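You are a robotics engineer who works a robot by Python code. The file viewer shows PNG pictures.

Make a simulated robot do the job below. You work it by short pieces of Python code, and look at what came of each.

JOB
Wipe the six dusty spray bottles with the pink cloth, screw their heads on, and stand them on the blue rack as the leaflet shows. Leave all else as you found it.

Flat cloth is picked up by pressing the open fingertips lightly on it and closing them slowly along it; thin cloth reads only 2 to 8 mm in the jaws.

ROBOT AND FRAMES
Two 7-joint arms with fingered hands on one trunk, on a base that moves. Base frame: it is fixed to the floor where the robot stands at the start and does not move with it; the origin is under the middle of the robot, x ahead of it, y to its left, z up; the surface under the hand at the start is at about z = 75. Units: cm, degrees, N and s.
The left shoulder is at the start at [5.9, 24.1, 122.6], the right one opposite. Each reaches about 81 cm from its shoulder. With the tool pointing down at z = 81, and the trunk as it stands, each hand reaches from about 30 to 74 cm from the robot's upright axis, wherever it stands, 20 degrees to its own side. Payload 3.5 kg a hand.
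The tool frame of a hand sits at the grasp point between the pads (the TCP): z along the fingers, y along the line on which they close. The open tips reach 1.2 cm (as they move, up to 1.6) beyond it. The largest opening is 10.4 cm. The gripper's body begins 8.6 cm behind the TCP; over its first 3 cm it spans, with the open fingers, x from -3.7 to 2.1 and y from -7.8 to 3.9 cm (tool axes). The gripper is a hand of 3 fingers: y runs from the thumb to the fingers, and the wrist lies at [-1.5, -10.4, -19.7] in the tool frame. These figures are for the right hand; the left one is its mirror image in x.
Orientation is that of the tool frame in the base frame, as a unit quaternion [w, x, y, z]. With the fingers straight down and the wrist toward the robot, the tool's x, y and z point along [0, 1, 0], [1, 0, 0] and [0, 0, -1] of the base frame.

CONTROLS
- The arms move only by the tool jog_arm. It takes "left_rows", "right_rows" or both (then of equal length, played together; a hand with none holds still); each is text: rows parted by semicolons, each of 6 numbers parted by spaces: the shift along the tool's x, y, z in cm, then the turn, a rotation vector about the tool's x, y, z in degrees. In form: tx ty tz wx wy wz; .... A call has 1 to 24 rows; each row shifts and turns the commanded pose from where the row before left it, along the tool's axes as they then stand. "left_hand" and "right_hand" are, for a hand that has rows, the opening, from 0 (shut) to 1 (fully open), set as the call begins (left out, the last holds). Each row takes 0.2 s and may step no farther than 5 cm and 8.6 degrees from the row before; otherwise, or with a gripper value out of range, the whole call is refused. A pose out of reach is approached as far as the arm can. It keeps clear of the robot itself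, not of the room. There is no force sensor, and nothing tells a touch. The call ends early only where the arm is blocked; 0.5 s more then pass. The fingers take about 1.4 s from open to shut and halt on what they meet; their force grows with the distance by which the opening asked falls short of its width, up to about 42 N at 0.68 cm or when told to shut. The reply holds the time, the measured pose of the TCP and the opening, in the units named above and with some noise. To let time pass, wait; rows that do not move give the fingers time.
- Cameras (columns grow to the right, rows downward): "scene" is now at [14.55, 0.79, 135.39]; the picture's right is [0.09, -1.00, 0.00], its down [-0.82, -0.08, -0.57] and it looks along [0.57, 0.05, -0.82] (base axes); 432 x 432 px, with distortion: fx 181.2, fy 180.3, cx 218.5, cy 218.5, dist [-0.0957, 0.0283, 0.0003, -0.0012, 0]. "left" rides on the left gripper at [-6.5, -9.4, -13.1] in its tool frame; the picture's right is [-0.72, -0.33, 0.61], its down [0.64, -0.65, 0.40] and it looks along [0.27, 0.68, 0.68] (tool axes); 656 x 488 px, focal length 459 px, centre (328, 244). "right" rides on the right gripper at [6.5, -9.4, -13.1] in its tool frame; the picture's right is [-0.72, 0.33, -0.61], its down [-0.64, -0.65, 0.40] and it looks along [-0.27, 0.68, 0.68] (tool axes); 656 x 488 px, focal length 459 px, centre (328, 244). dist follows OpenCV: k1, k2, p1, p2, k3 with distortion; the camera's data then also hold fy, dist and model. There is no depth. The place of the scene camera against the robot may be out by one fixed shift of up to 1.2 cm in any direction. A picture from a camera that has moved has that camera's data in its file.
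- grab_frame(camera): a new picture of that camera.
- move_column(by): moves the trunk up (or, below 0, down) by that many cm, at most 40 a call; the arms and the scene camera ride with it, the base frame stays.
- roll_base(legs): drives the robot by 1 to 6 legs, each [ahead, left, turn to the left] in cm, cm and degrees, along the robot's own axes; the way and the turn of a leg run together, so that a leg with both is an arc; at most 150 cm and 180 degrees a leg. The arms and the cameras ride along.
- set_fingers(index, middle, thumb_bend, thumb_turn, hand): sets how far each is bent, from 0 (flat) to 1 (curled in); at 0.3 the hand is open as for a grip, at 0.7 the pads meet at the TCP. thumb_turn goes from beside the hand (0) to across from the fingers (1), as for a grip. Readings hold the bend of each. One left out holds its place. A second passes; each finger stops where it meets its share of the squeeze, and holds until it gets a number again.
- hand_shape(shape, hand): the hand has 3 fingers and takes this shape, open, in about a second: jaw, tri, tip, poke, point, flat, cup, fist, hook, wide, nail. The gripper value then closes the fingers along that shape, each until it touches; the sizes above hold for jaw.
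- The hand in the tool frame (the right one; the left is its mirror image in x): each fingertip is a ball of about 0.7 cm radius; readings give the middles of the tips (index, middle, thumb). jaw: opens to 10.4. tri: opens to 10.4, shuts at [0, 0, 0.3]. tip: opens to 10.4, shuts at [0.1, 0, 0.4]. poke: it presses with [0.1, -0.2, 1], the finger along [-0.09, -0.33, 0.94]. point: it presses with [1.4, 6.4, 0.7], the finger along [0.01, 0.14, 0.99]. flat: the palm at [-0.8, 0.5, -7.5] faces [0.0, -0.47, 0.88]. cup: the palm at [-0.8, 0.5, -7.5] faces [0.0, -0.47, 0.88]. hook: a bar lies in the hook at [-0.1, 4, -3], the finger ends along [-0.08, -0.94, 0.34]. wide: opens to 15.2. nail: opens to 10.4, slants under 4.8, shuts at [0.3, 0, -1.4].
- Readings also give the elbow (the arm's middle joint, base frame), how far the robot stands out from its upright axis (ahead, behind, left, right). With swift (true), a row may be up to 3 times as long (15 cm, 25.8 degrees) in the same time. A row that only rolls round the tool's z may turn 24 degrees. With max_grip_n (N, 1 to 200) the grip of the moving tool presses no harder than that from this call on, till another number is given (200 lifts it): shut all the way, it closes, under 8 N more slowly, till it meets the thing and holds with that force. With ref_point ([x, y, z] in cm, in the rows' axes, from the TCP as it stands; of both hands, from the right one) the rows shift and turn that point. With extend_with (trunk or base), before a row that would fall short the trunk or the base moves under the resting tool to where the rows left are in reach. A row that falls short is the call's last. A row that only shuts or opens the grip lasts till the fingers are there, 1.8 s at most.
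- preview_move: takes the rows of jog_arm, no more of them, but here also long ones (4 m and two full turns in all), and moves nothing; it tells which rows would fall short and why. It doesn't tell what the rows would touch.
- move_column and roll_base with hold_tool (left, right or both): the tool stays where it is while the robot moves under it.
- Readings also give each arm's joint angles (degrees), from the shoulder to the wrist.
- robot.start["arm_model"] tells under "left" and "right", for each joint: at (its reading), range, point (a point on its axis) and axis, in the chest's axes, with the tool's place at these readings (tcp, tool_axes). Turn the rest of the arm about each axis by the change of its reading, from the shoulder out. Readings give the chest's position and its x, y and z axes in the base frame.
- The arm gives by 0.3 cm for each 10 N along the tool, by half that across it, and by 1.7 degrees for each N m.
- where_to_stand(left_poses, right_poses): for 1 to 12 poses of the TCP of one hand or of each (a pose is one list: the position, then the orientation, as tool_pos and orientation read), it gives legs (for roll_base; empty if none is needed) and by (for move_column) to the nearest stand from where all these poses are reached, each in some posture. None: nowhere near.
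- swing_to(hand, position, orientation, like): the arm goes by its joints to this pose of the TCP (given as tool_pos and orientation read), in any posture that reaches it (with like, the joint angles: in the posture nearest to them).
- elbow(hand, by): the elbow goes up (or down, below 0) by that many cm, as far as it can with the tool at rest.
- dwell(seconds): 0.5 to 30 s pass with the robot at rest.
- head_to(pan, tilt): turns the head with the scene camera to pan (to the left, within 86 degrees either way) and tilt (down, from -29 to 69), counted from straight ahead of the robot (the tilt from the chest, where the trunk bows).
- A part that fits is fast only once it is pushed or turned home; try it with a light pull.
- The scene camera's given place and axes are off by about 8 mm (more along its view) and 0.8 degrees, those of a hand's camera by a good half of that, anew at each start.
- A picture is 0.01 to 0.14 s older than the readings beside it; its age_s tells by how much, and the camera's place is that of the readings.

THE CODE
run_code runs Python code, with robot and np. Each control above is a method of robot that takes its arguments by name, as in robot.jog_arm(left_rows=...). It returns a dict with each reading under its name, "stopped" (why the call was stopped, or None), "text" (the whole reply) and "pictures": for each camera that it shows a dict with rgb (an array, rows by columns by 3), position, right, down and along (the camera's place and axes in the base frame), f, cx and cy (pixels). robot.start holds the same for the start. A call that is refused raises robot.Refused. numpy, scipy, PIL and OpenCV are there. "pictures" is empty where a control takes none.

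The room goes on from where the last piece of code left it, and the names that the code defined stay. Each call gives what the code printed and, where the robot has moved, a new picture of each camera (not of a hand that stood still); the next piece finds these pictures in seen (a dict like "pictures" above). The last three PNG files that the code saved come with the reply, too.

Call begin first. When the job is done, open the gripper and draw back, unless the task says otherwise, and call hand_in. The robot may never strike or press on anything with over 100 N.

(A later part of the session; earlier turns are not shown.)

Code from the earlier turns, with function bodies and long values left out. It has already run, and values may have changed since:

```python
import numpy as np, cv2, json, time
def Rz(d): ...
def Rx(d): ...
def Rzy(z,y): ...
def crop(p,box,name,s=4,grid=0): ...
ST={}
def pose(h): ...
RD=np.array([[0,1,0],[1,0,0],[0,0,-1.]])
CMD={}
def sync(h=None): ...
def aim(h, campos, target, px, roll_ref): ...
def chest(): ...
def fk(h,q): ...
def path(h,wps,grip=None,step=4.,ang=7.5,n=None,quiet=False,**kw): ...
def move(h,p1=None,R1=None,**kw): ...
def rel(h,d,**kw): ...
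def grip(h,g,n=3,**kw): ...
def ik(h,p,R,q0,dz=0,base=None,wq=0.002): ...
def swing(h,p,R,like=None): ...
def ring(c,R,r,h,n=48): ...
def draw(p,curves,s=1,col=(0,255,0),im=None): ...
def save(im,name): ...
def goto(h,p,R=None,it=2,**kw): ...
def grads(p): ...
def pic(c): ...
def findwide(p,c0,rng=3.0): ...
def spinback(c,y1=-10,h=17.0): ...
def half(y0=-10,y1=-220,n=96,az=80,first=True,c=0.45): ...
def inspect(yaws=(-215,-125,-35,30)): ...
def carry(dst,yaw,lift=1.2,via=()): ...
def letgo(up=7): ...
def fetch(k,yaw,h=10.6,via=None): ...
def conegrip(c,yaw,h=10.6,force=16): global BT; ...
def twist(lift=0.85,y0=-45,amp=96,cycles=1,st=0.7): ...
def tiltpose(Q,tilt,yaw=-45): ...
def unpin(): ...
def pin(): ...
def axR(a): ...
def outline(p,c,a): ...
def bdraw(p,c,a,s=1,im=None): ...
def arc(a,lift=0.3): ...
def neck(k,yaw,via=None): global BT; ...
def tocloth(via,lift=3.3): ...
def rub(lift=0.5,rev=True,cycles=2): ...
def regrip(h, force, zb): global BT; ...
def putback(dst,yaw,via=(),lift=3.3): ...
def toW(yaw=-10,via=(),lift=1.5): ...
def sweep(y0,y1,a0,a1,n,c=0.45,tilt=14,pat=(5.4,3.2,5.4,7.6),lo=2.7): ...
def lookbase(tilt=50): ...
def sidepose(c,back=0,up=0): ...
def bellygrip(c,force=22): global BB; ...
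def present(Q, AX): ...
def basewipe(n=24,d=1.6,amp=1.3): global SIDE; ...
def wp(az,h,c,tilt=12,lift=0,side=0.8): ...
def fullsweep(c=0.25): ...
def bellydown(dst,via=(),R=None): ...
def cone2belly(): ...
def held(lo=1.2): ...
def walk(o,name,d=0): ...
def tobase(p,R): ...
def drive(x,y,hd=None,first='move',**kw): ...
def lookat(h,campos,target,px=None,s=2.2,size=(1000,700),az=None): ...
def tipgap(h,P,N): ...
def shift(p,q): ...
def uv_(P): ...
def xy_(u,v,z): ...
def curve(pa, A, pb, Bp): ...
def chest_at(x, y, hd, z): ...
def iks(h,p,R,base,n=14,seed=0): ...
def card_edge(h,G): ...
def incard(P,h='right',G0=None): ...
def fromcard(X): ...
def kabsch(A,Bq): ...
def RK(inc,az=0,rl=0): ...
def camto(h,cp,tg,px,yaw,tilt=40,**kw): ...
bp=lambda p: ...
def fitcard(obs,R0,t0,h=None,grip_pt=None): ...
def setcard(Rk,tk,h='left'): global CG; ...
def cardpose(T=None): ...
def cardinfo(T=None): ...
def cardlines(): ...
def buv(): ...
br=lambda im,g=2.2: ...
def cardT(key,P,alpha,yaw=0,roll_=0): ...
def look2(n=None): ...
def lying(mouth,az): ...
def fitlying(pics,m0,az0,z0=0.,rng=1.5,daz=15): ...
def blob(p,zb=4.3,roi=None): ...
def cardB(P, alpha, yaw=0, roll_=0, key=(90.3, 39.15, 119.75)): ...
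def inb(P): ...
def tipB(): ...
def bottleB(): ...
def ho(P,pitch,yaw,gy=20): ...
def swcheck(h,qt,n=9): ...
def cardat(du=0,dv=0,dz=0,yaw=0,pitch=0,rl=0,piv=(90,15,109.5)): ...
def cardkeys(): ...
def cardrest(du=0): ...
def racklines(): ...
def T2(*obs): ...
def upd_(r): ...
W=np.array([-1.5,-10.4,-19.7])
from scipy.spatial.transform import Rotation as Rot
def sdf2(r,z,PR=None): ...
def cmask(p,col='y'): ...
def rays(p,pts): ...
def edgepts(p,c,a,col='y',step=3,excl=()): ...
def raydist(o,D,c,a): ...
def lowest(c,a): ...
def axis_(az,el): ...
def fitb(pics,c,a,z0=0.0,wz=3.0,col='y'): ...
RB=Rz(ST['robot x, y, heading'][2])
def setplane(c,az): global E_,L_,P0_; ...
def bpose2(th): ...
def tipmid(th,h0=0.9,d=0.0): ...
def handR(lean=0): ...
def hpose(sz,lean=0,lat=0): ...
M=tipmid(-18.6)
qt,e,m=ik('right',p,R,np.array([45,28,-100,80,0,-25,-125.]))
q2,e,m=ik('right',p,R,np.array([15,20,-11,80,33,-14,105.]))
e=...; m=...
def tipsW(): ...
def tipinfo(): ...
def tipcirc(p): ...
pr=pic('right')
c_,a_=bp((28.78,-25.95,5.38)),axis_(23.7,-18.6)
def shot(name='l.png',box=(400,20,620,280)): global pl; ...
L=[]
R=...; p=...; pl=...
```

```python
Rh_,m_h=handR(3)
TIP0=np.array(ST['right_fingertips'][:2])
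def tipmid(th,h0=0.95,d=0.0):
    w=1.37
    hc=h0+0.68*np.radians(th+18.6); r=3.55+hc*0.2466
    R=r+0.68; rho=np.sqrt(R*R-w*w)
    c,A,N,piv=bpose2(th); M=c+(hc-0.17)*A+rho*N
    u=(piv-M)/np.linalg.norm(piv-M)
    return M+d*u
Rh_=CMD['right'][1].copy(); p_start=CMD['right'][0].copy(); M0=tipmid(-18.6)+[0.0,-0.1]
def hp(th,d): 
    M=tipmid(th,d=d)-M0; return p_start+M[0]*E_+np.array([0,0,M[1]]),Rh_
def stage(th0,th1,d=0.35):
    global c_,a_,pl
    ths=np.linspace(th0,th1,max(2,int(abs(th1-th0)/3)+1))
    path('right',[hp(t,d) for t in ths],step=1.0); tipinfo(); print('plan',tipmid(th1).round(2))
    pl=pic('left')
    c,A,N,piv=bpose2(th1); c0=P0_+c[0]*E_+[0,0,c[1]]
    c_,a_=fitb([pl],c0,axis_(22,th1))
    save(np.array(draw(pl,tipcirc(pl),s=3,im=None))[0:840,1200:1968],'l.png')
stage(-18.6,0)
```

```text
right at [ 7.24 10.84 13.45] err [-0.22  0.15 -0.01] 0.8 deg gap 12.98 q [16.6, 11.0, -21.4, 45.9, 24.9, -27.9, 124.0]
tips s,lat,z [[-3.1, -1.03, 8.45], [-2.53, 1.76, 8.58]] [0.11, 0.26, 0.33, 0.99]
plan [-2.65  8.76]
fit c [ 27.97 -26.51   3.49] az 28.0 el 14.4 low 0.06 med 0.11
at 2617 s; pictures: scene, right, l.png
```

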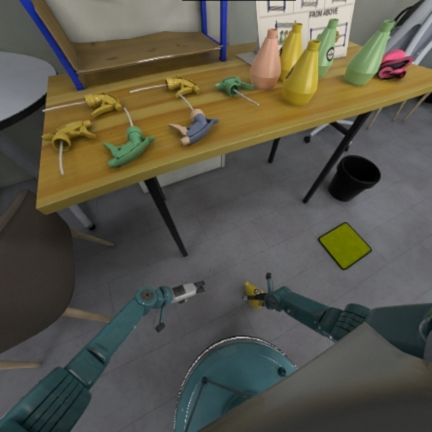

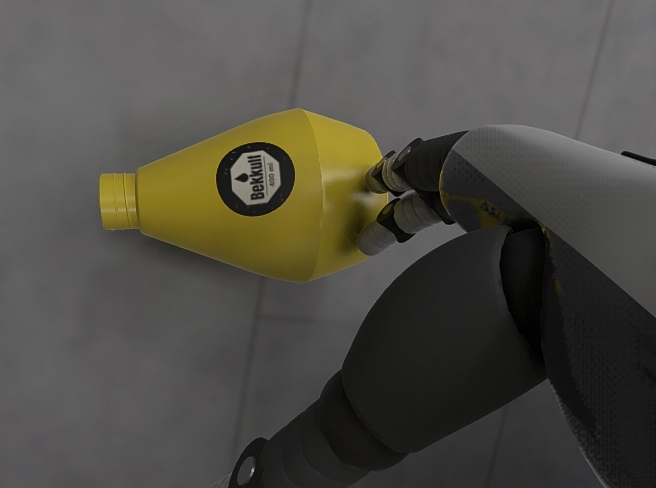

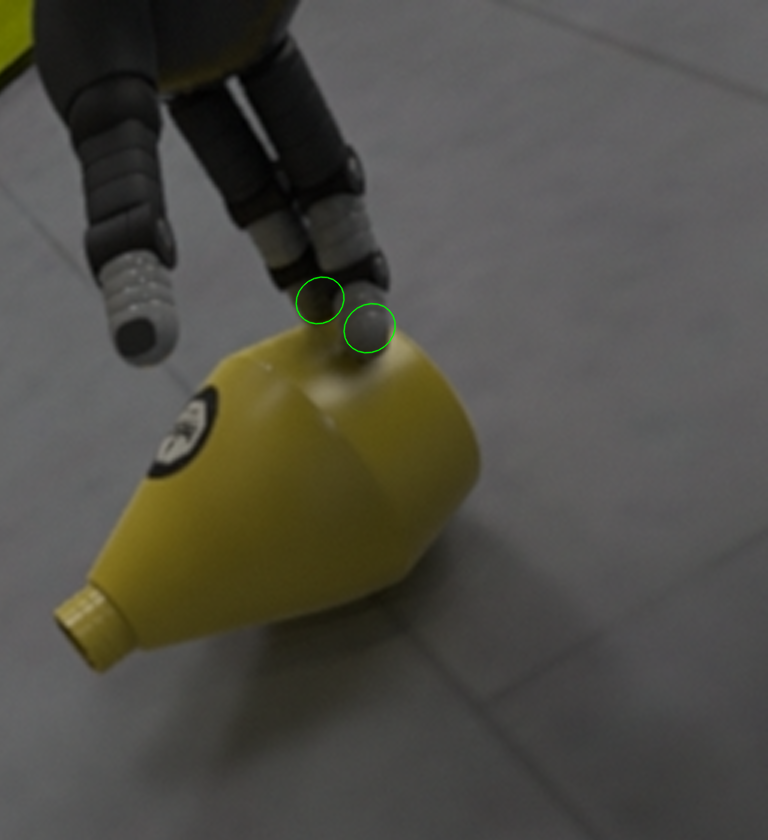

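```python
rel('right',np.array([0,0,0.8]),step=0.4); tipinfo()
upd_(robot.dwell(seconds=0.8))
pl=pic('left'); pr=pic('right')
fl=fitb([pl],c_,a_); fr=fitb([pr],c_,a_); fb=fitb([pl,pr],c_,a_,wz=3)
save(draw(pr,tipcirc(pr),im=bdraw(pr,*fb)),'r.png'); save(bdraw(pl,*fb),'l.png')
```

```text
right at [ 7.6  10.87 14.12] err [ 0.14  0.18 -0.14] 0.3 deg gap 12.77 q [15.0, 11.7, -20.9, 49.7, 24.2, -29.1, 124.7]
tips s,lat,z [[-2.55, -0.97, 9.08], [-2.37, 1.42, 9.0]] [0.12, 0.24, 0.33, 0.99]
fit c [ 28.51 -26.31   3.5 ] az 34.0 el 21.1 low 0.23 med 0.11
fit c [ 27.86 -26.87   3.59] az 25.4 el 15.0 low 0.17 med 0.07
fit c [ 27.92 -26.9    3.32] az 25.9 el 13.5 low -0.16 med 0.10
at 2619 s; pictures: scene, right, r.png, l.png
```

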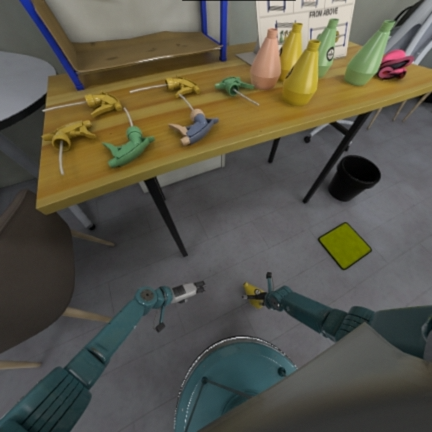

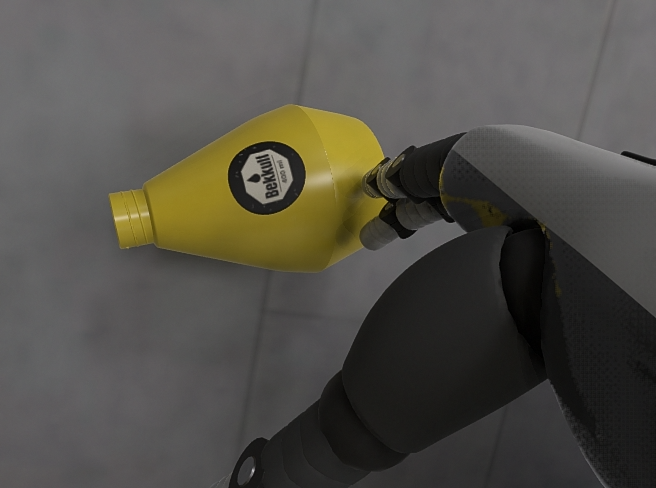

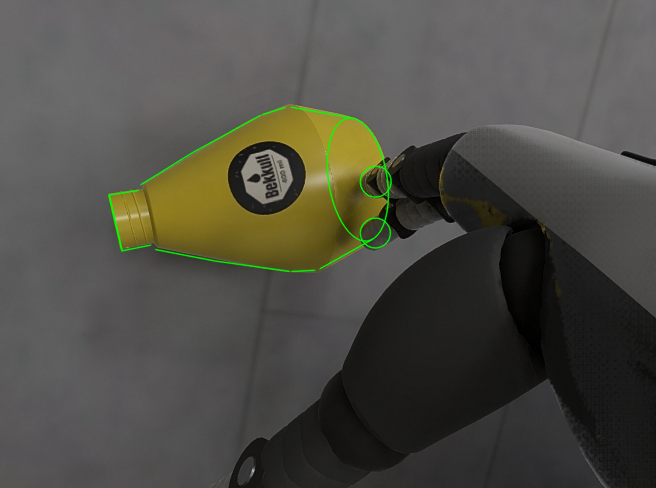

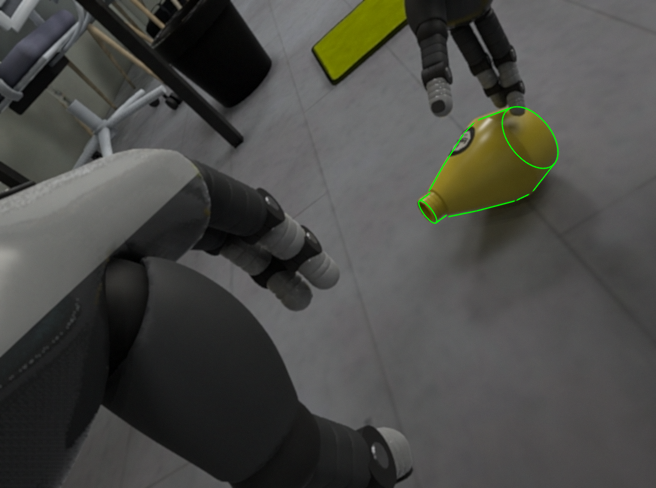

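```python
c_,a_=fr[0]*0.5+fb[0]*0.5,axis_(25.6,13.9); c_[2]=3.45
E_=axis_(25.6,0); L_=np.cross([0,0,1.],E_); P0_=np.array([c_[0],c_[1],0])+4.6*E_
def tipmid(th,h0=0.9,d=0.0):
    w=1.3
    hc=h0+0.68*np.radians(th-13.9); r=3.55+hc*0.2466
    R=r+0.68; rho=np.sqrt(R*R-w*w)
    c,A,N,piv=bpose2(max(th,13.91)); M=c+(hc-0.17)*A+rho*N
    u=(piv-M)/np.linalg.norm(piv-M)
    return M+d*u
M=tipmid(13.9); print(M,ST['right_fingertips'])
sync('right')
p,R=hpose(M+[0,1.3],3); move('right',p,R,step=1.0)
p,R=hpose(M+[0,0.55],3); goto('right',p,R,it=2,step=0.5); tipinfo()
pl=pic('left'); pr=pic('right'); fr=fitb([pr],c_,a_); fb=fitb([pl,pr],c_,a_)
save(draw(pr,tipcirc(pr),im=bdraw(pr,c_,a_)),'r.png'); shot()
```

```text
[-4.92  7.75] [[0.57, 8.17, -1.1], [-1.1, 7.05, 0.19], [-0.03, -5.9, 0.12]]
right at [ 6.46  9.73 14.3 ] err [-0.07 -0.01  0.01] 0.4 deg gap 12.76 q [15.0, 15.5, -24.9, 49.5, 34.7, -28.1, 114.6]
right goto [ 6.26  9.89 13.42] err [-0.09  0.04 -0.01] 0.1 q [16.8, 14.2, -25.6, 45.1, 33.8, -26.0, 113.1]
tips s,lat,z [[-4.99, -1.16, 8.29], [-4.99, 1.32, 8.3]] [0.12, 0.24, 0.33, 0.99]
fit c [ 27.93 -26.69   3.81] az 25.4 el 13.1 low 0.30 med 0.05
fit c [ 27.92 -26.65   3.55] az 25.4 el 13.0 low 0.03 med 0.08
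at 2623 s; pictures: scene, right, r.png, l.png
```

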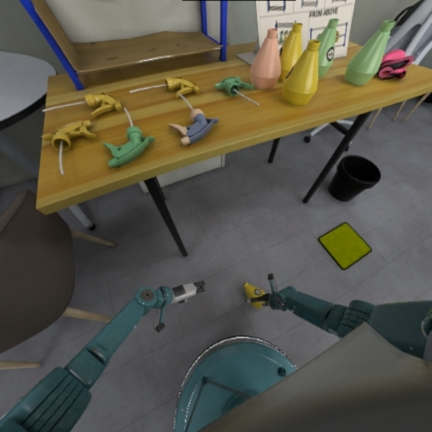

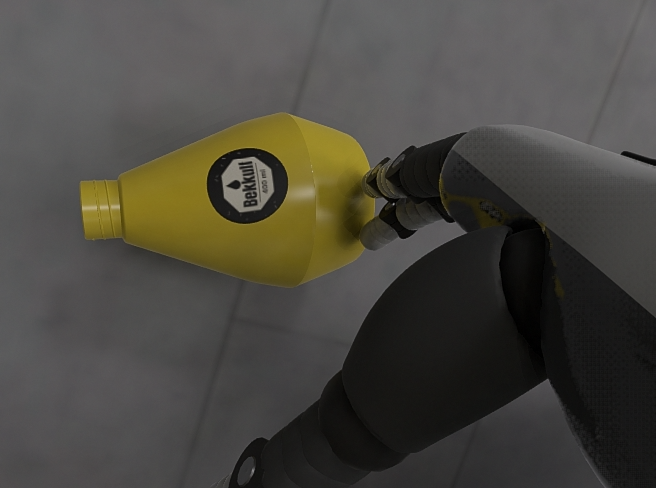

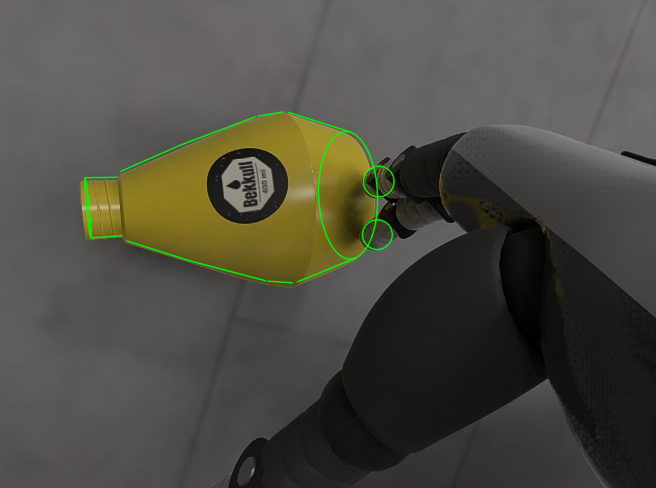

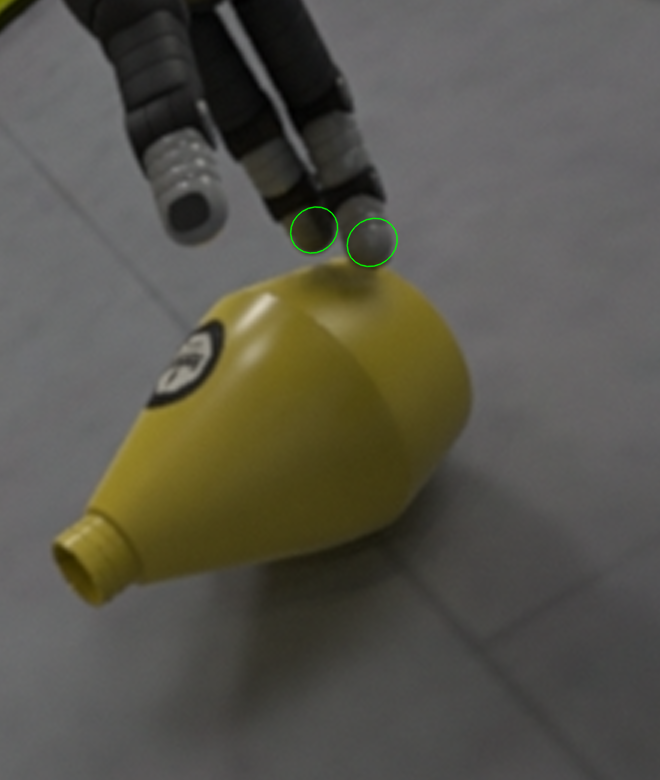

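```python
Rh_=CMD['right'][1].copy(); p_start=CMD['right'][0].copy()+0.1*L_+0.15*E_; M0=tipmid(13.9)+[0,0.55]
def stage(th0,th1,d=0.3,d1=None):
    global c_,a_,pl,pr
    ths=np.linspace(th0,th1,max(2,int(abs(th1-th0)/2.5)+1)); ds=np.linspace(d,d if d1 is None else d1,len(ths))
    path('right',[hp(t,dd) for t,dd in zip(ths,ds)],step=0.5); tipinfo(); print('plan',tipmid(th1).round(2))
    pl=pic('left'); pr=pic('right')
    c,A,N,piv=bpose2(th1); c0=P0_+c[0]*E_+[0,0,c[1]]
    c_,a_=fitb([pl,pr],c0,axis_(25,th1))
    save(np.array(draw(pl,tipcirc(pl),s=3,im=None))[0:840,1200:1968],'l.png')
stage(13.9,32)
```

```text
right at [ 4.7   9.15 11.96] err [0.11 0.04 0.  ] 0.3 deg gap 12.7 q [19.8, 12.6, -27.4, 34.6, 43.4, -20.1, 103.6]
tips s,lat,z [[-6.73, -1.09, 6.75], [-6.77, 0.68, 6.6]] [0.13, 0.21, 0.33, 0.99]
plan [-7.11  7.11]
fit c [ 33.68 -26.17   5.02] az 41.2 el -15.4 low -0.24 med 0.10
at 2626 s; pictures: scene, right, l.png
```

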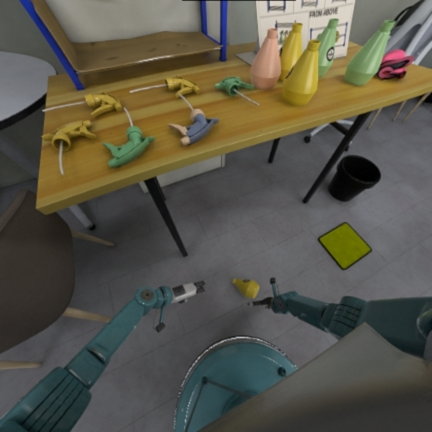

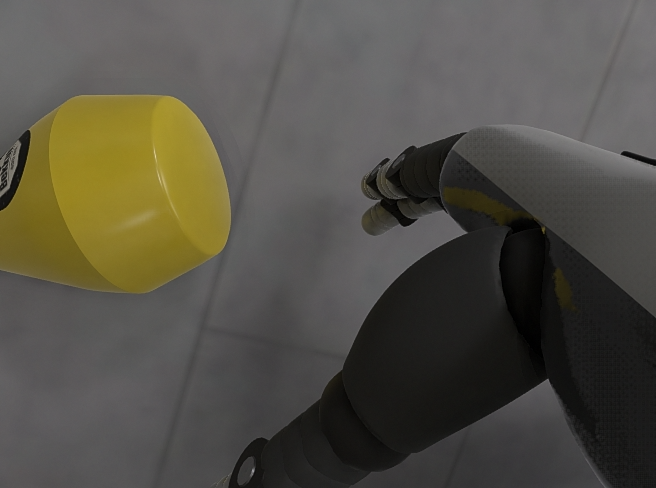

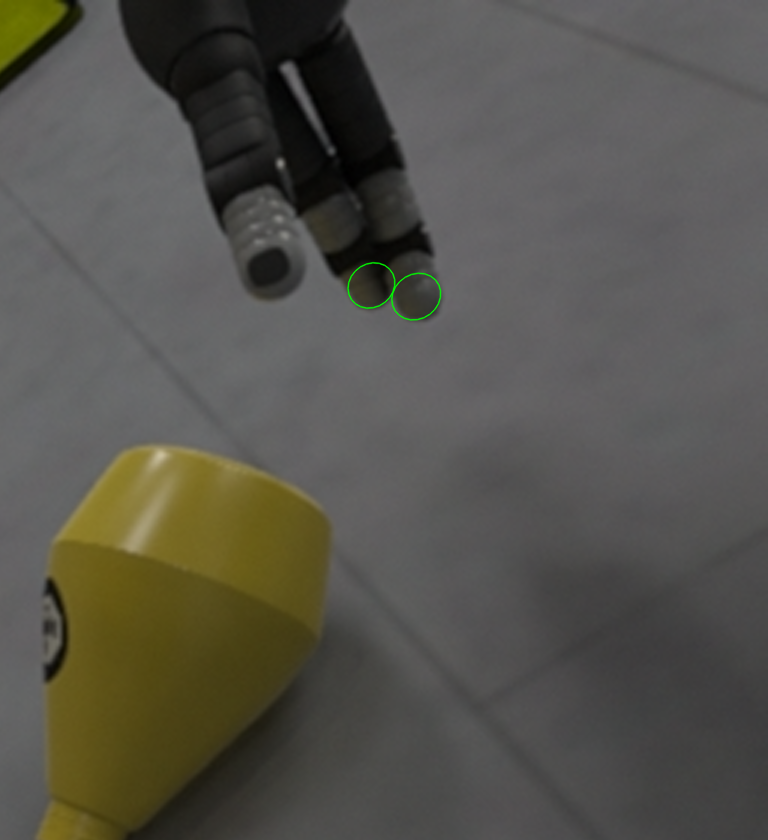

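```python
rel('right',np.array([0,0,6.]),step=2)
upd_(robot.set_fingers(index=0.12,middle=0.25,hand='right')); upd_(robot.dwell(seconds=0.6)); print(ST['right_fingertips'])
setplane(c_,41.2)
def tipmid0(th,h0=0.95,d=0.0):
    w=1.3
    hc=h0+0.68*np.radians(th+18.6); r=3.55+hc*0.2466
    R=r+0.68; rho=np.sqrt(R*R-w*w)
    c,A,N,piv=bpose2(th); M=c+(hc-0.17)*A+rho*N
    u=(piv-M)/np.linalg.norm(piv-M)
    return M+d*u
M=tipmid0(-18.6); p,R=hpose(M+[0,2.5],10); print(ik('right',p,R,np.array(ST['right_joint angles'])))
goto('right',p,R,it=1,step=2); tipinfo()
pl=pic('left'); pr=pic('right'); fr=fitb([pr],c_,a_,wz=30); fb=fitb([pl,pr],c_,a_,wz=30)
save(draw(pr,tipcirc(pr),im=bdraw(pr,*fr)),'r.png')
```

```text
right at [ 4.55  9.19 18.  ] err [-0.04  0.08  0.04] 0.4 deg gap 12.7 q [5.0, 20.0, -22.7, 68.8, 25.1, -35.8, 124.2]
[[0.92, 8.43, -1.18], [-1.09, 6.75, 0.2], [0.04, -5.94, 0.03]]
(array([ 14.3 ,  10.  , -14.97,  57.84,  20.49, -32.37,  99.76]), np.float64(0.0004433103203004974), 33.00190503698158)
right goto [11.51 13.38 16.76] err [ 0.07  0.18 -0.05] 0.5 q [16.9, 16.0, -28.3, 58.1, 21.3, -30.2, 113.6]
tips s,lat,z [[0.26, -1.3, 11.59], [0.21, 1.62, 11.62]] [0.1, 0.25, 0.33, 0.99]
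fit c [ 33.92 -26.08   5.84] az 40.8 el -18.0 low 0.48 med 0.09
fit c [ 33.92 -26.21   5.28] az 41.5 el -15.8 low 0.00 med 0.11
at 2632 s; pictures: scene, right, r.png
```

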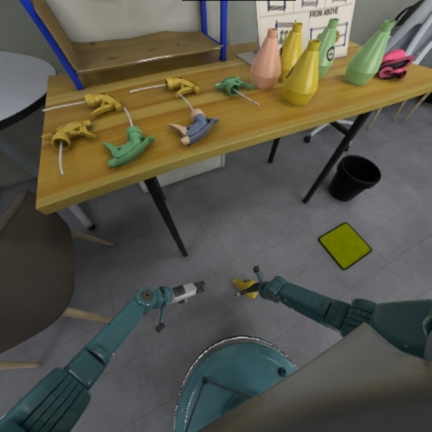

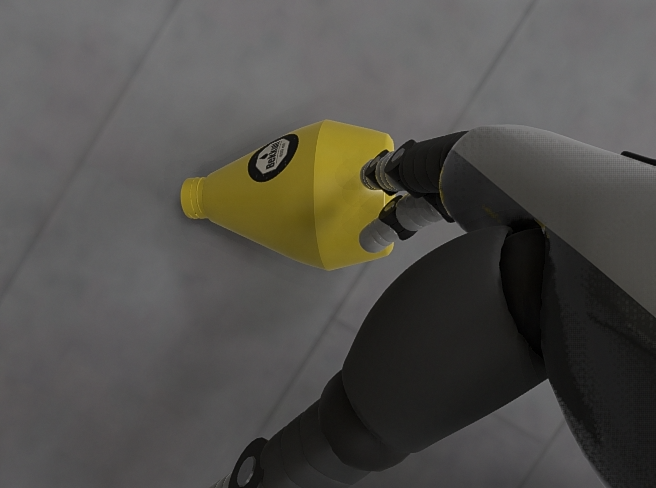

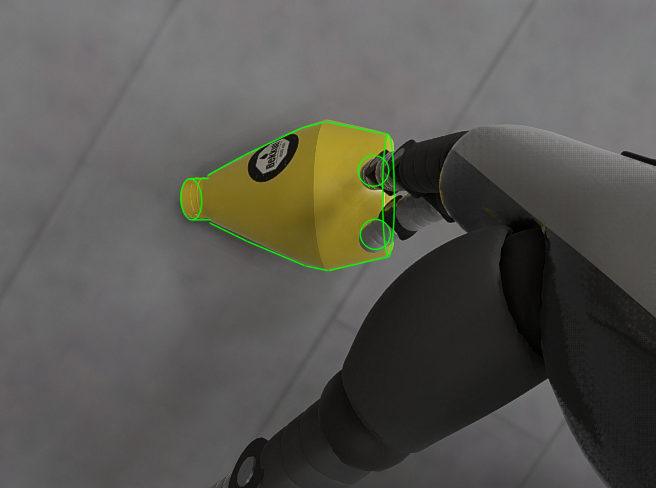

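```python
setplane(bp((33.88,-26.15,5.38)),41.0)
M=tipmid0(-18.6); p,R=hpose(M+[0,0.6],10,0.05); goto('right',p,R,it=2,step=0.6); tipinfo()
Rh_=CMD['right'][1].copy(); p_start=CMD['right'][0].copy(); M0=M+[0,0.6]
def hp0(th,d):
    M=tipmid0(th,d=d)-M0; return p_start+M[0]*E_+np.array([0,0,M[1]]),Rh_
path('right',[hp0(-18.6,0.25)],step=0.3)
path('right',[hp0(t,0.3) for t in np.linspace(-18.6,1,8)],step=0.6); tipinfo()
upd_(robot.dwell(seconds=0.5))
pl=pic('left'); pr=pic('right')
c,A,N,piv=bpose2(13.9); c0=P0_+c[0]*E_+[0,0,c[1]]
c_,a_=fitb([pl,pr],c0,axis_(41,14))
save(draw(pr,tipcirc(pr),im=bdraw(pr,c_,a_)),'r.png')
```

```text
right goto [11.68 13.27 14.9 ] err [-0.05  0.01  0.  ] 0.3 q [20.9, 13.1, -28.9, 47.6, 23.4, -24.6, 111.2]
tips s,lat,z [[-0.02, -1.36, 9.94], [0.02, 1.55, 9.79]] [0.13, 0.25, 0.33, 0.99]
right at [12.1  13.27 14.04] err [ 0.42  0.   -0.01] 0.9 deg gap 13.12 q [23.0, 11.6, -29.1, 42.5, 23.0, -22.2, 110.5]
right at [ 9.63 11.5  13.44] err [ 0.03  0.04 -0.13] 0.9 deg gap 13.23 q [20.9, 13.2, -29.7, 41.6, 27.1, -19.4, 107.7]
tips s,lat,z [[-2.95, -1.76, 8.44], [-2.78, 1.77, 8.43]] [0.08, 0.26, 0.33, 0.99]
fit c [ 33.26 -26.81   3.75] az 34.9 el 11.1 low 0.09 med 0.09
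at 2638 s; pictures: scene, right, r.png
```

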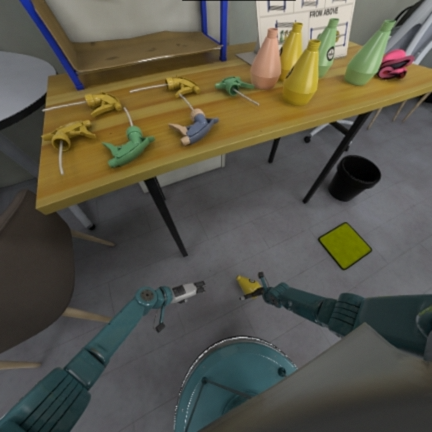

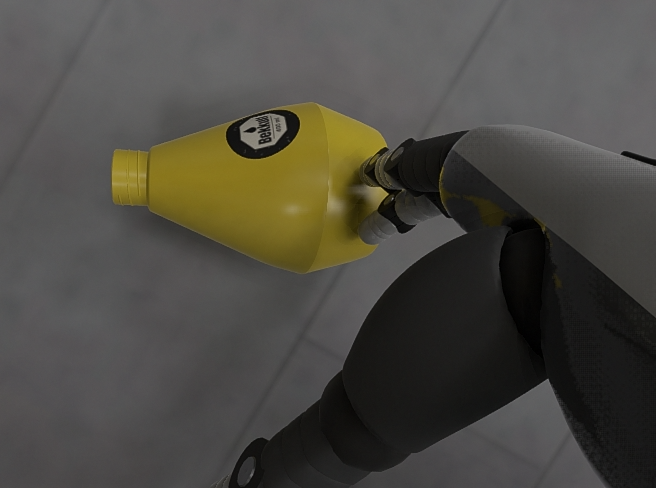

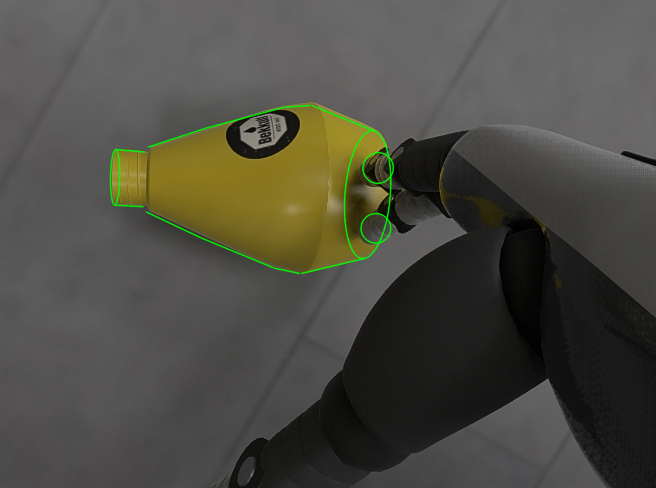

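```python
path('right',[hp0(t,0.2) for t in np.linspace(1,9,4)],step=0.5); tipinfo()
upd_(robot.dwell(seconds=0.5))
pr=pic('right'); fr=fitb([pr],c_,a_); save(pr['rgb'],'a.png')
rel('right',np.array([0,0,1.2]),step=0.3); tipinfo()
upd_(robot.dwell(seconds=0.8))
pl=pic('left'); pr=pic('right')
c_,a_=fitb([pl,pr],c_,a_); fr=fitb([pr],c_,a_)
save(draw(pr,tipcirc(pr),im=bdraw(pr,c_,a_)),'r.png')
```

```text
right at [ 8.92 10.84 13.12] err [ 0.16  0.11 -0.12] 0.2 deg gap 13.04 q [21.1, 14.4, -32.4, 39.9, 33.4, -16.7, 104.0]
tips s,lat,z [[-3.75, -1.57, 7.94], [-3.65, 1.64, 7.93]] [0.1, 0.25, 0.33, 0.99]
fit c [ 32.94 -26.94   3.73] az 35.0 el 12.6 low 0.18 med 0.05
right at [ 8.91 10.84 14.42] err [ 0.15  0.11 -0.02] 0.2 deg gap 13.04 q [17.7, 16.4, -31.2, 48.2, 27.1, -20.6, 110.5]
tips s,lat,z [[-3.76, -1.56, 9.24], [-3.65, 1.65, 9.23]] [0.1, 0.25, 0.33, 0.99]
fit c [ 33.12 -26.99   3.54] az 34.9 el 12.8 low 0.01 med 0.08
fit c [ 32.97 -27.1    3.97] az 35.0 el 12.1 low 0.39 med 0.06
at 2642 s; pictures: scene, right, a.png, r.png
```

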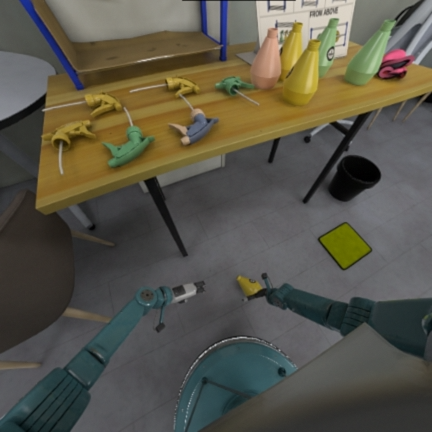

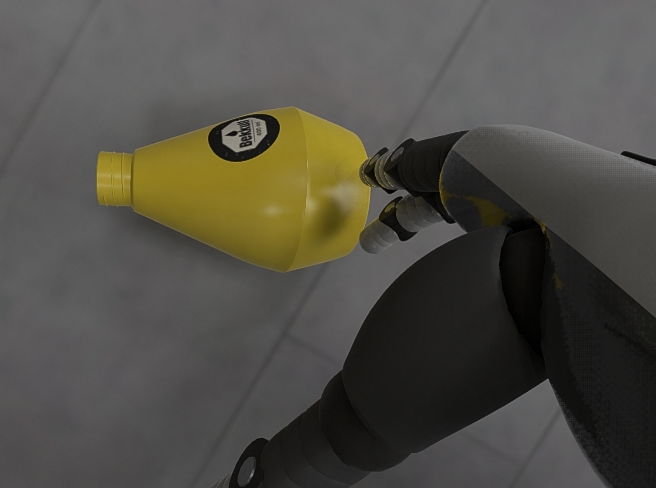

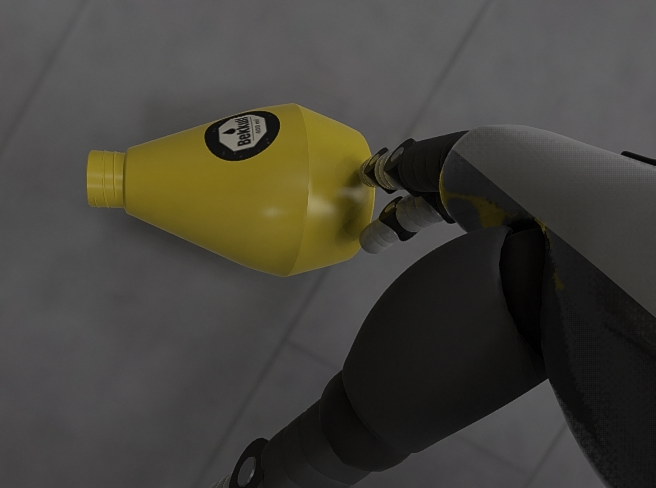

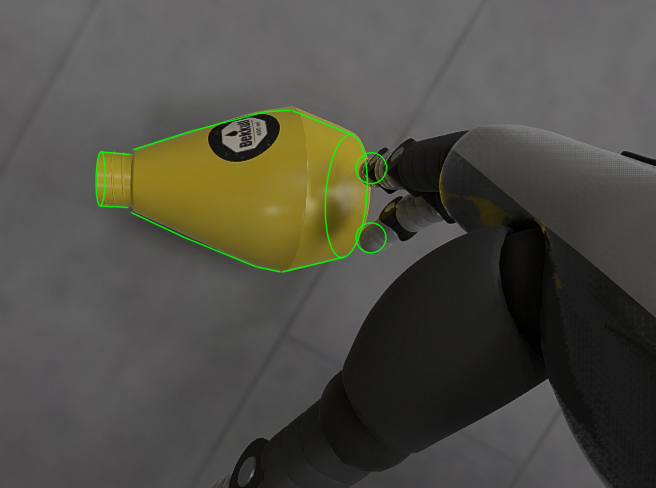

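```python
YC,YA=c_.copy(),axis_(35,12.8); YC[2]=3.55
rel('right',np.array([0,0,12.]),step=2.5)
upd_(robot.hand_shape(shape='tip',hand='right')); sync('right'); grip('right',1.0,n=6,max_grip_n=20); print(ST['right_fingertips'],ST['right_bend'])
c=chest(); SH=c[0]+c[1]@np.array([2,-24.05,0]); print(inb(SH))
for q4 in (2,6,10,15,20,25,30):
    o=fk('right',np.array([20,8,-24,q4,47,-9,103.])); print(q4,round(np.linalg.norm(o[0]+o[1]@W-SH),2),end=' | ')
pr=pic('right'); pl=pic('left')
```

```text
right at [ 8.66 10.86 26.52] err [-0.1   0.13  0.08] 0.2 deg gap 13.04 q [-1.9, 26.5, -21.4, 95.2, 15.9, -46.2, 123.5]
right gap 9.15 tips [[0.04, 5.85, 0.17], [-0.81, -0.36, -4.65], [0.06, -5.88, 0.16]] bend [0.31, 0.93, 0.34, 0.97]
[[0.04, 5.85, 0.17], [-0.81, -0.36, -4.65], [0.06, -5.88, 0.16]] [0.31, 0.93, 0.34, 0.97]
[ 18.48 -23.85  89.71]
2 58.15 | 6 58.28 | 10 58.34 | 15 58.32 | 20 58.18 | 25 57.93 | 30 57.58 |
at 2648 s; pictures: scene, right
```

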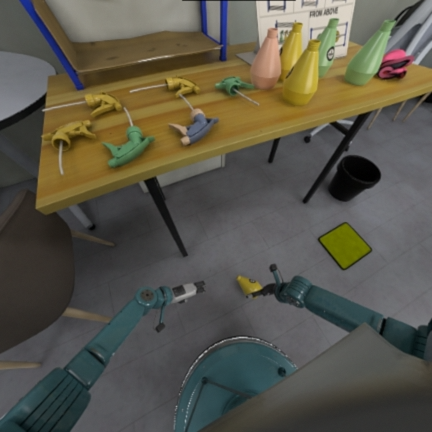

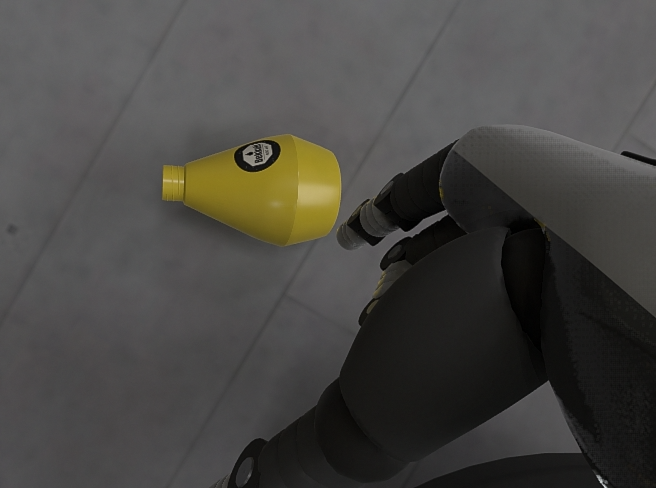

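```python
MO=YC+12.9*YA; print(MO,inb(MO))
sync('left')
p,R=aim('left',bp((35,8,42)),bp((16,-30,8)),(500,170),RB@Rz(-110)@RD@Rx(25))
print(inb(p),ik('left',p,R,np.array(ST['left_joint angles'])))
move('left',p,R); print(inb(ST['left_elbow']))
b=MO-Rz(25)@np.array([19.5,-28.7,0]); print(b)
drive(b[0],b[1],25,first='turn'); RB=Rz(ST['robot x, y, heading'][2])
print(inb(MO),inb(YC),ST['stands out'])
pl=pic('left'); pr=pic('right'); save(bdraw(pl,YC,YA),'l.png')
```

```text
[20.1  12.54  6.41] [ 44.22 -21.09   6.41]
[37.16 -5.24 30.94] (array([ 47.53,  11.12, -68.43,  66.83,  80.33, -47.02, -83.01]), np.float64(0.0003674914109956676), 34.11632364789656)
left at [11.18 27.18 30.99] err [ 0.02 -0.23  0.05] 0.4 deg gap 6.18 q [53.6, 12.8, -79.6, 67.3, 88.2, -40.4, -80.9]
[31.67 28.29 62.6 ]
[-9.7  30.31  6.41]
base [-10.25, 30.31, 24.9] L [26.34 41.24 30.96] R [28.98 24.85 26.38]
[ 20.05 -28.9    6.41] [  7.67 -31.11   3.55] [49.3, 24.0, 35.0, 43.7]
at 2657 s; pictures: scene, right, left, l.png
```

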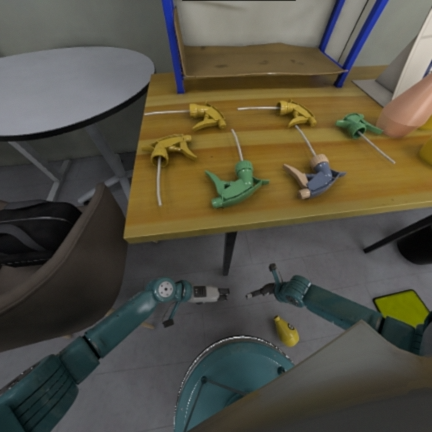

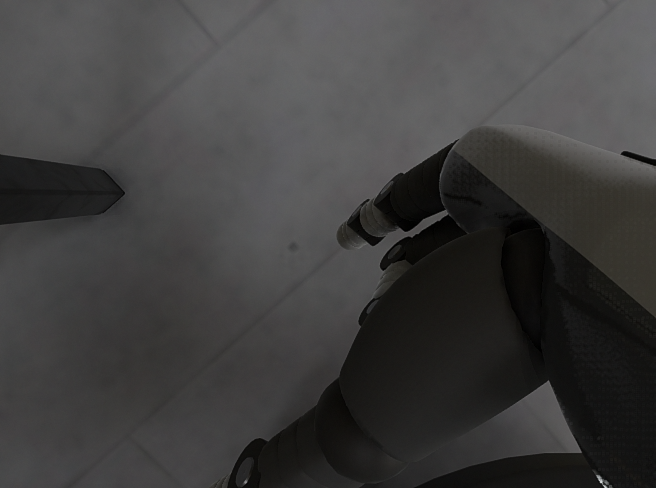

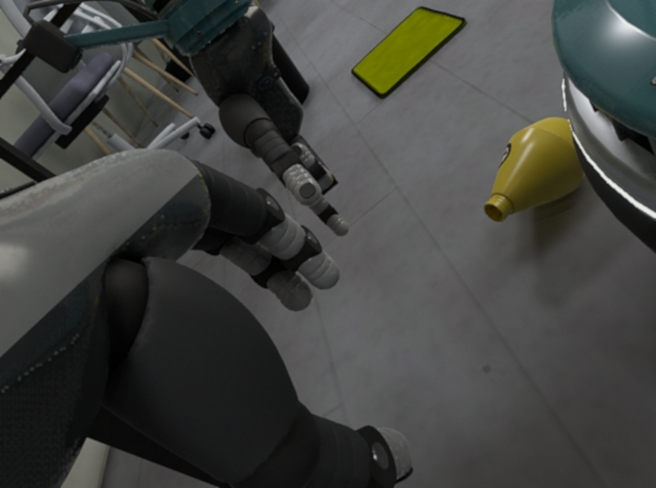

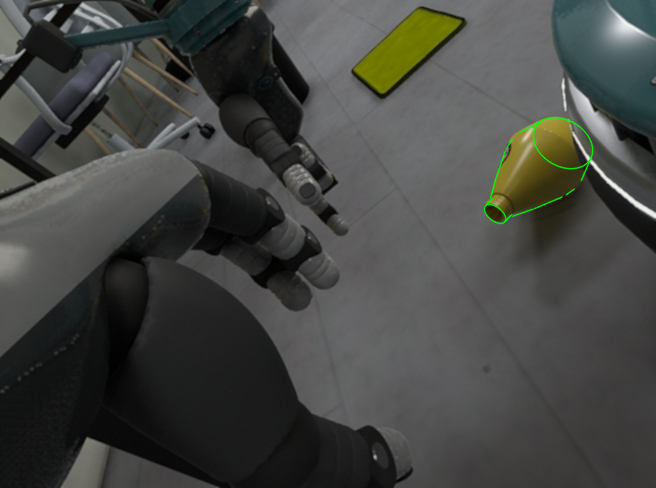

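```python
E_=axis_(35,0); L_=np.cross([0,0,1.],E_)
def hookR(lean=0,side=0,yaw=0):
    t=np.array(ST['right_fingertips'][0]); v=t-W; v/=np.linalg.norm(v); n=np.array([0,-v[2],v[1]]); n/=np.linalg.norm(n)
    A=np.c_[v,n,np.cross(v,n)]; V=np.array([0,0,-1.]); Nn=-E_
    return Rot.from_rotvec(-L_*np.radians(lean)).as_matrix()@Rot.from_rotvec(-E_*np.radians(side)).as_matrix()@Rz(yaw)@np.c_[V,Nn,np.cross(V,Nn)]@A.T,t
def hookP(th,dep=0.75,up=0.0):
    a0=np.radians(12.8); piv=YC+0.2*(np.cos(a0)*E_+[0,0,np.sin(a0)])-3.6*(-np.sin(a0)*E_+[0,0,np.cos(a0)])
    t=np.radians(th); A=np.cos(t)*E_+[0,0,np.sin(t)]; N=-np.sin(t)*E_+[0,0,np.cos(t)]
    return piv+(12.7-dep)*A+(3.6+up)*N
def hk(P,lean=0,side=4,yaw=0):
    R,t=hookR(lean,side,yaw); return P-R@t,R
c=chest(); SH=c[0]+c[1]@np.array([2,-24.05,0])
q=np.array([20,8,-24,40,47,-9,10.])
for th,dep,lean in ((12.8,-2.5,0),(12.8,0,0),(12.8,0.75,0),(20,0.75,0),(35,0.75,0),(50,0.75,0),(60,0.7,5),(70,0.5,10)):
    P=hookP(th,dep); p,R=hk(P,lean); q,e,m=ik('right',p,R,q)
    print(th,inb(P).round(1),'wrist',inb(p+R@W).round(1),round(np.linalg.norm(p+R@W-SH),2),'cam',inb(p+R@[6.5,-9.4,-13.1]).round(1),q.round(0),round(e,2))
p,R=hk(hookP(12.8,-5)+[0,0,7]); qt,e,m=ik('right',p,R,np.array([10,15,-24,60,30,-20,10.])); print(qt.round(0)); swcheck('right',qt)
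```

```text
12.8 [ 22.5 -28.5   7. ] wrist [ 22.1 -26.7  32.6] 57.18 cam [ 17.5 -20.2  25.9] [ 16.  10. -23.  34.  -7. -24.  21.] 0.0
12.8 [ 20.1 -28.9   6.4] wrist [ 19.7 -27.1  32.1] 57.68 cam [ 15.1 -20.7  25.3] [ 17.  10. -30.  29.  -9. -19.  30.] 0.0
12.8 [ 19.3 -29.    6.2] wrist [ 19.  -27.3  31.9] 57.85 cam [ 14.4 -20.8  25.2] [ 18.  11. -35.  26. -10. -17.  36.] 0.0
20 [ 18.5 -29.2   7.6] wrist [ 18.2 -27.4  33.2] 56.55 cam [ 13.6 -20.9  26.5] [ 12.  16. -38.  40.  -8. -24.  38.] 0.0
35 [ 16.2 -29.6   9.9] wrist [ 15.9 -27.8  35.5] 54.33 cam [ 11.3 -21.3  28.8] [  4.  21. -37.  54.  -9. -29.  40.] 0.0
50 [ 13.5 -30.1  11.6] wrist [ 13.2 -28.3  37.2] 52.94 cam [  8.6 -21.8  30.5] [ -2.  23. -36.  61. -12. -30.  42.] 0.0
60 [ 11.5 -30.4  12.3] wrist [  9.  -29.1  37.8] 53.02 cam [  4.9 -22.5  30.8] [ -7.  22. -31.  61. -27. -23.  53.] 0.0
70 [  9.4 -30.8  12.8] wrist [  4.7 -29.8  38. ] 53.86 cam [  1.3 -23.1  30.8] [-13.  15. -16.  56. -53. -11.  64.] 0.0
[  3.  20. -24.  74.  -1. -47.  21.]
0.0 [ 33. -21.  26.] | 0.12 [ 32. -22.  25.] | 0.25 [ 30. -22.  24.] | 0.38 [ 28. -23.  23.] | 0.5 [ 26. -24.  21.] | 0.62 [ 25. -25.  20.] | 0.75 [ 23. -26.  20.] | 0.88 [ 22. -27.  19.] | 1.0 [ 20. -28.  18.] |
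at 2657 s; pictures: none, as the robot has not moved
```

```python
def circ(r,z): return np.array([bp((r*np.cos(t),r*np.sin(t),z)) for t in np.radians(np.linspace(-120,10,60))])
im=draw(pl,[circ(24,z) for z in (5,10,15,20,25)],s=2,col=(0,255,0))
im=np.array(im); save(im[0:600,900:1312],'a.png')
ps=pic('scene'); im=np.array(draw(ps,[np.array([bp((24*np.cos(t),24*np.sin(t),z)) for t in np.radians(np.linspace(-90,90,60))]) for z in (10,20,30)],s=4)); save(im[1250:1728,600:1300],'b.png')
print(inb(pl['position']))
```

```text
[35.18  7.21 42.4 ]
at 2659 s; pictures: a.png, b.png
```

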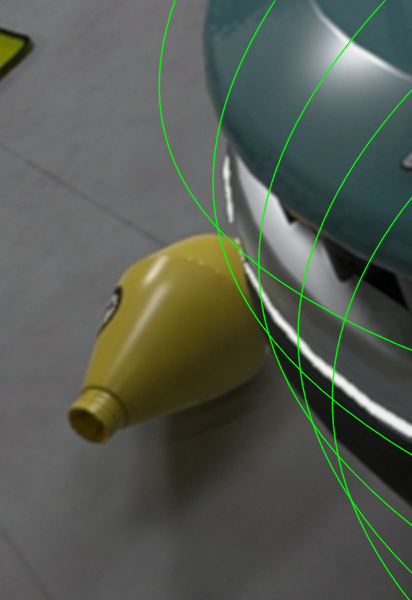

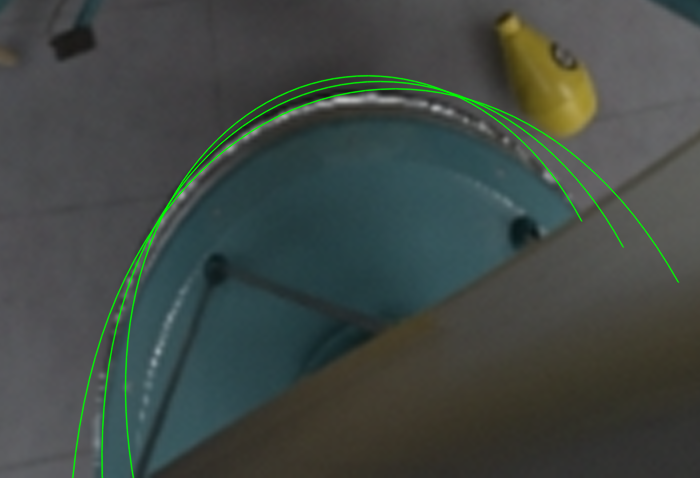

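```python
p,R=hk(hookP(12.8,-5)+[0,0,7]); swing('right',p,R,like=[float(v) for v in qt.round(0)]); sync('right')
p,R=hk(hookP(12.8,-2.2)+[0,0,0.3]); goto('right',p,R,it=2,step=1.5)
def idx(): return tipsW()[0]
def idxinfo(c,a):
    d=idx()-c; h=d@a; l=np.cross([0,0,1.],a); l/=np.linalg.norm(l); n=np.cross(a,l)
    print('index in bottle: depth %.2f lat %.2f up %.2f'%(12.9-h,d@l,d@n),idx().round(2),ST['right_fingertips'][0])
idxinfo(YC,YA)
pl=pic('left'); pr=pic('right')
save(draw(pr,tipcirc(pr)[:1],im=bdraw(pr,YC,YA)),'r.png')
im=np.array(draw(pl,tipcirc(pl)[:1]+[ring(YC,Rzy(YA,[0,0,1]),1.13,12.9)],s=4)); save(im[400:1100,1700:2400],'l.png')
```

```text
right swung to [20.28 13.15 18.25] (array([ 0.06, -0.02, -0.07]), np.float64(0.2072213114079234)) [2.9, 19.5, -24.7, 73.7, -1.1, -47.4, 21.5]
right goto [17.87 11.62 11.03] err [-0.11  0.01  0.03] 0.1 q [15.9, 10.2, -25.4, 34.9, -6.9, -23.9, 23.6]
index in bottle: depth -2.19 lat 0.06 up 0.34 [21.76 13.77  7.22] [0.04, 5.85, 0.17]
at 2674 s; pictures: scene, right, r.png, l.png
```

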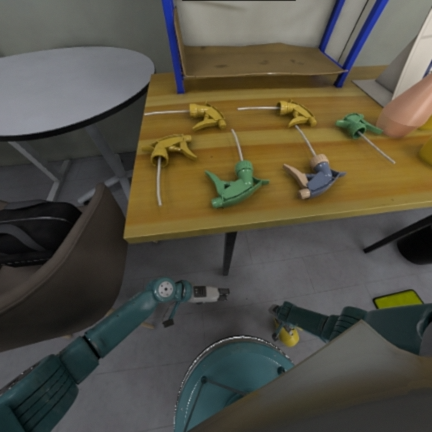

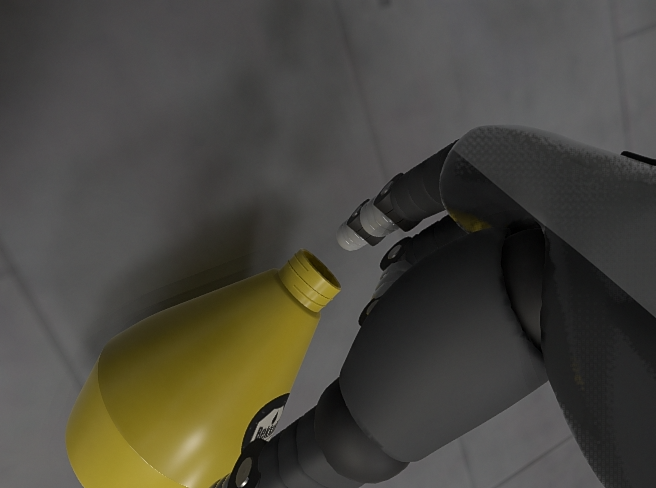

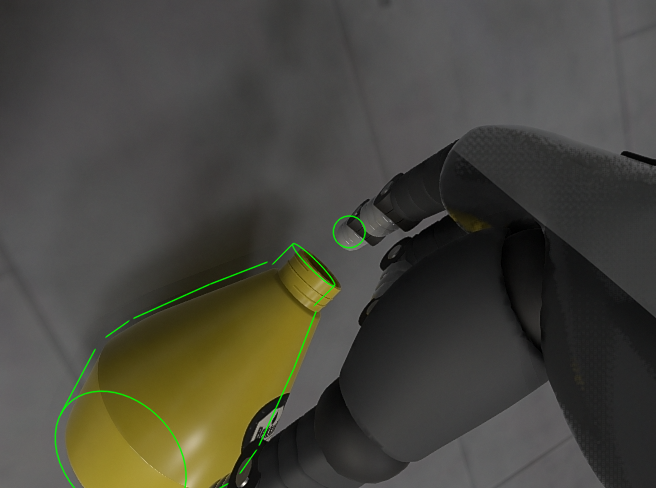

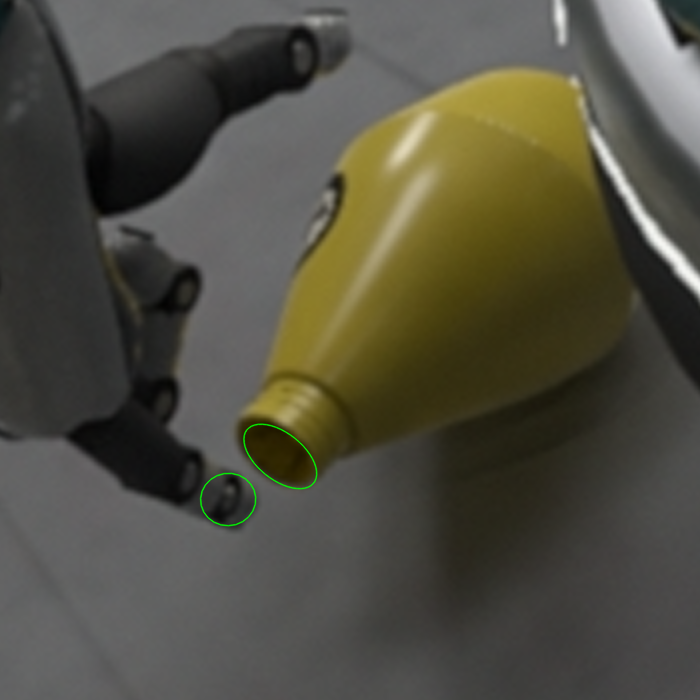

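```python
crop(pr,(285,205,385,305),'a.png',8,10)
Pm,e=T2((pr,321,270),(pl,494.7,212.7)); Pt,e2=T2((pr,350,236),(pl,481.8,225.5))
print(Pm.round(2),e,(Pm-(YC+12.9*YA)).round(2)); print(Pt.round(2),e2,(Pt-idx()).round(2))
d=(Pm-(YC+12.9*YA))-(Pt-idx()); print('correction e,lat,z',d@E_,d@L_,d[2])
```

```text
[20.21 12.23  6.36] [[-4.4, -0.5], [-2.0, 0.2]] [ 0.11 -0.3  -0.04]
[21.88 13.46  6.82] [[-1.2, -0.2], [-0.5, 0.0]] [ 0.12 -0.31 -0.4 ]
correction e,lat,z -0.008176072775415127 0.008585001086068019 0.35898405465227956
at 2674 s; pictures: a.png
```

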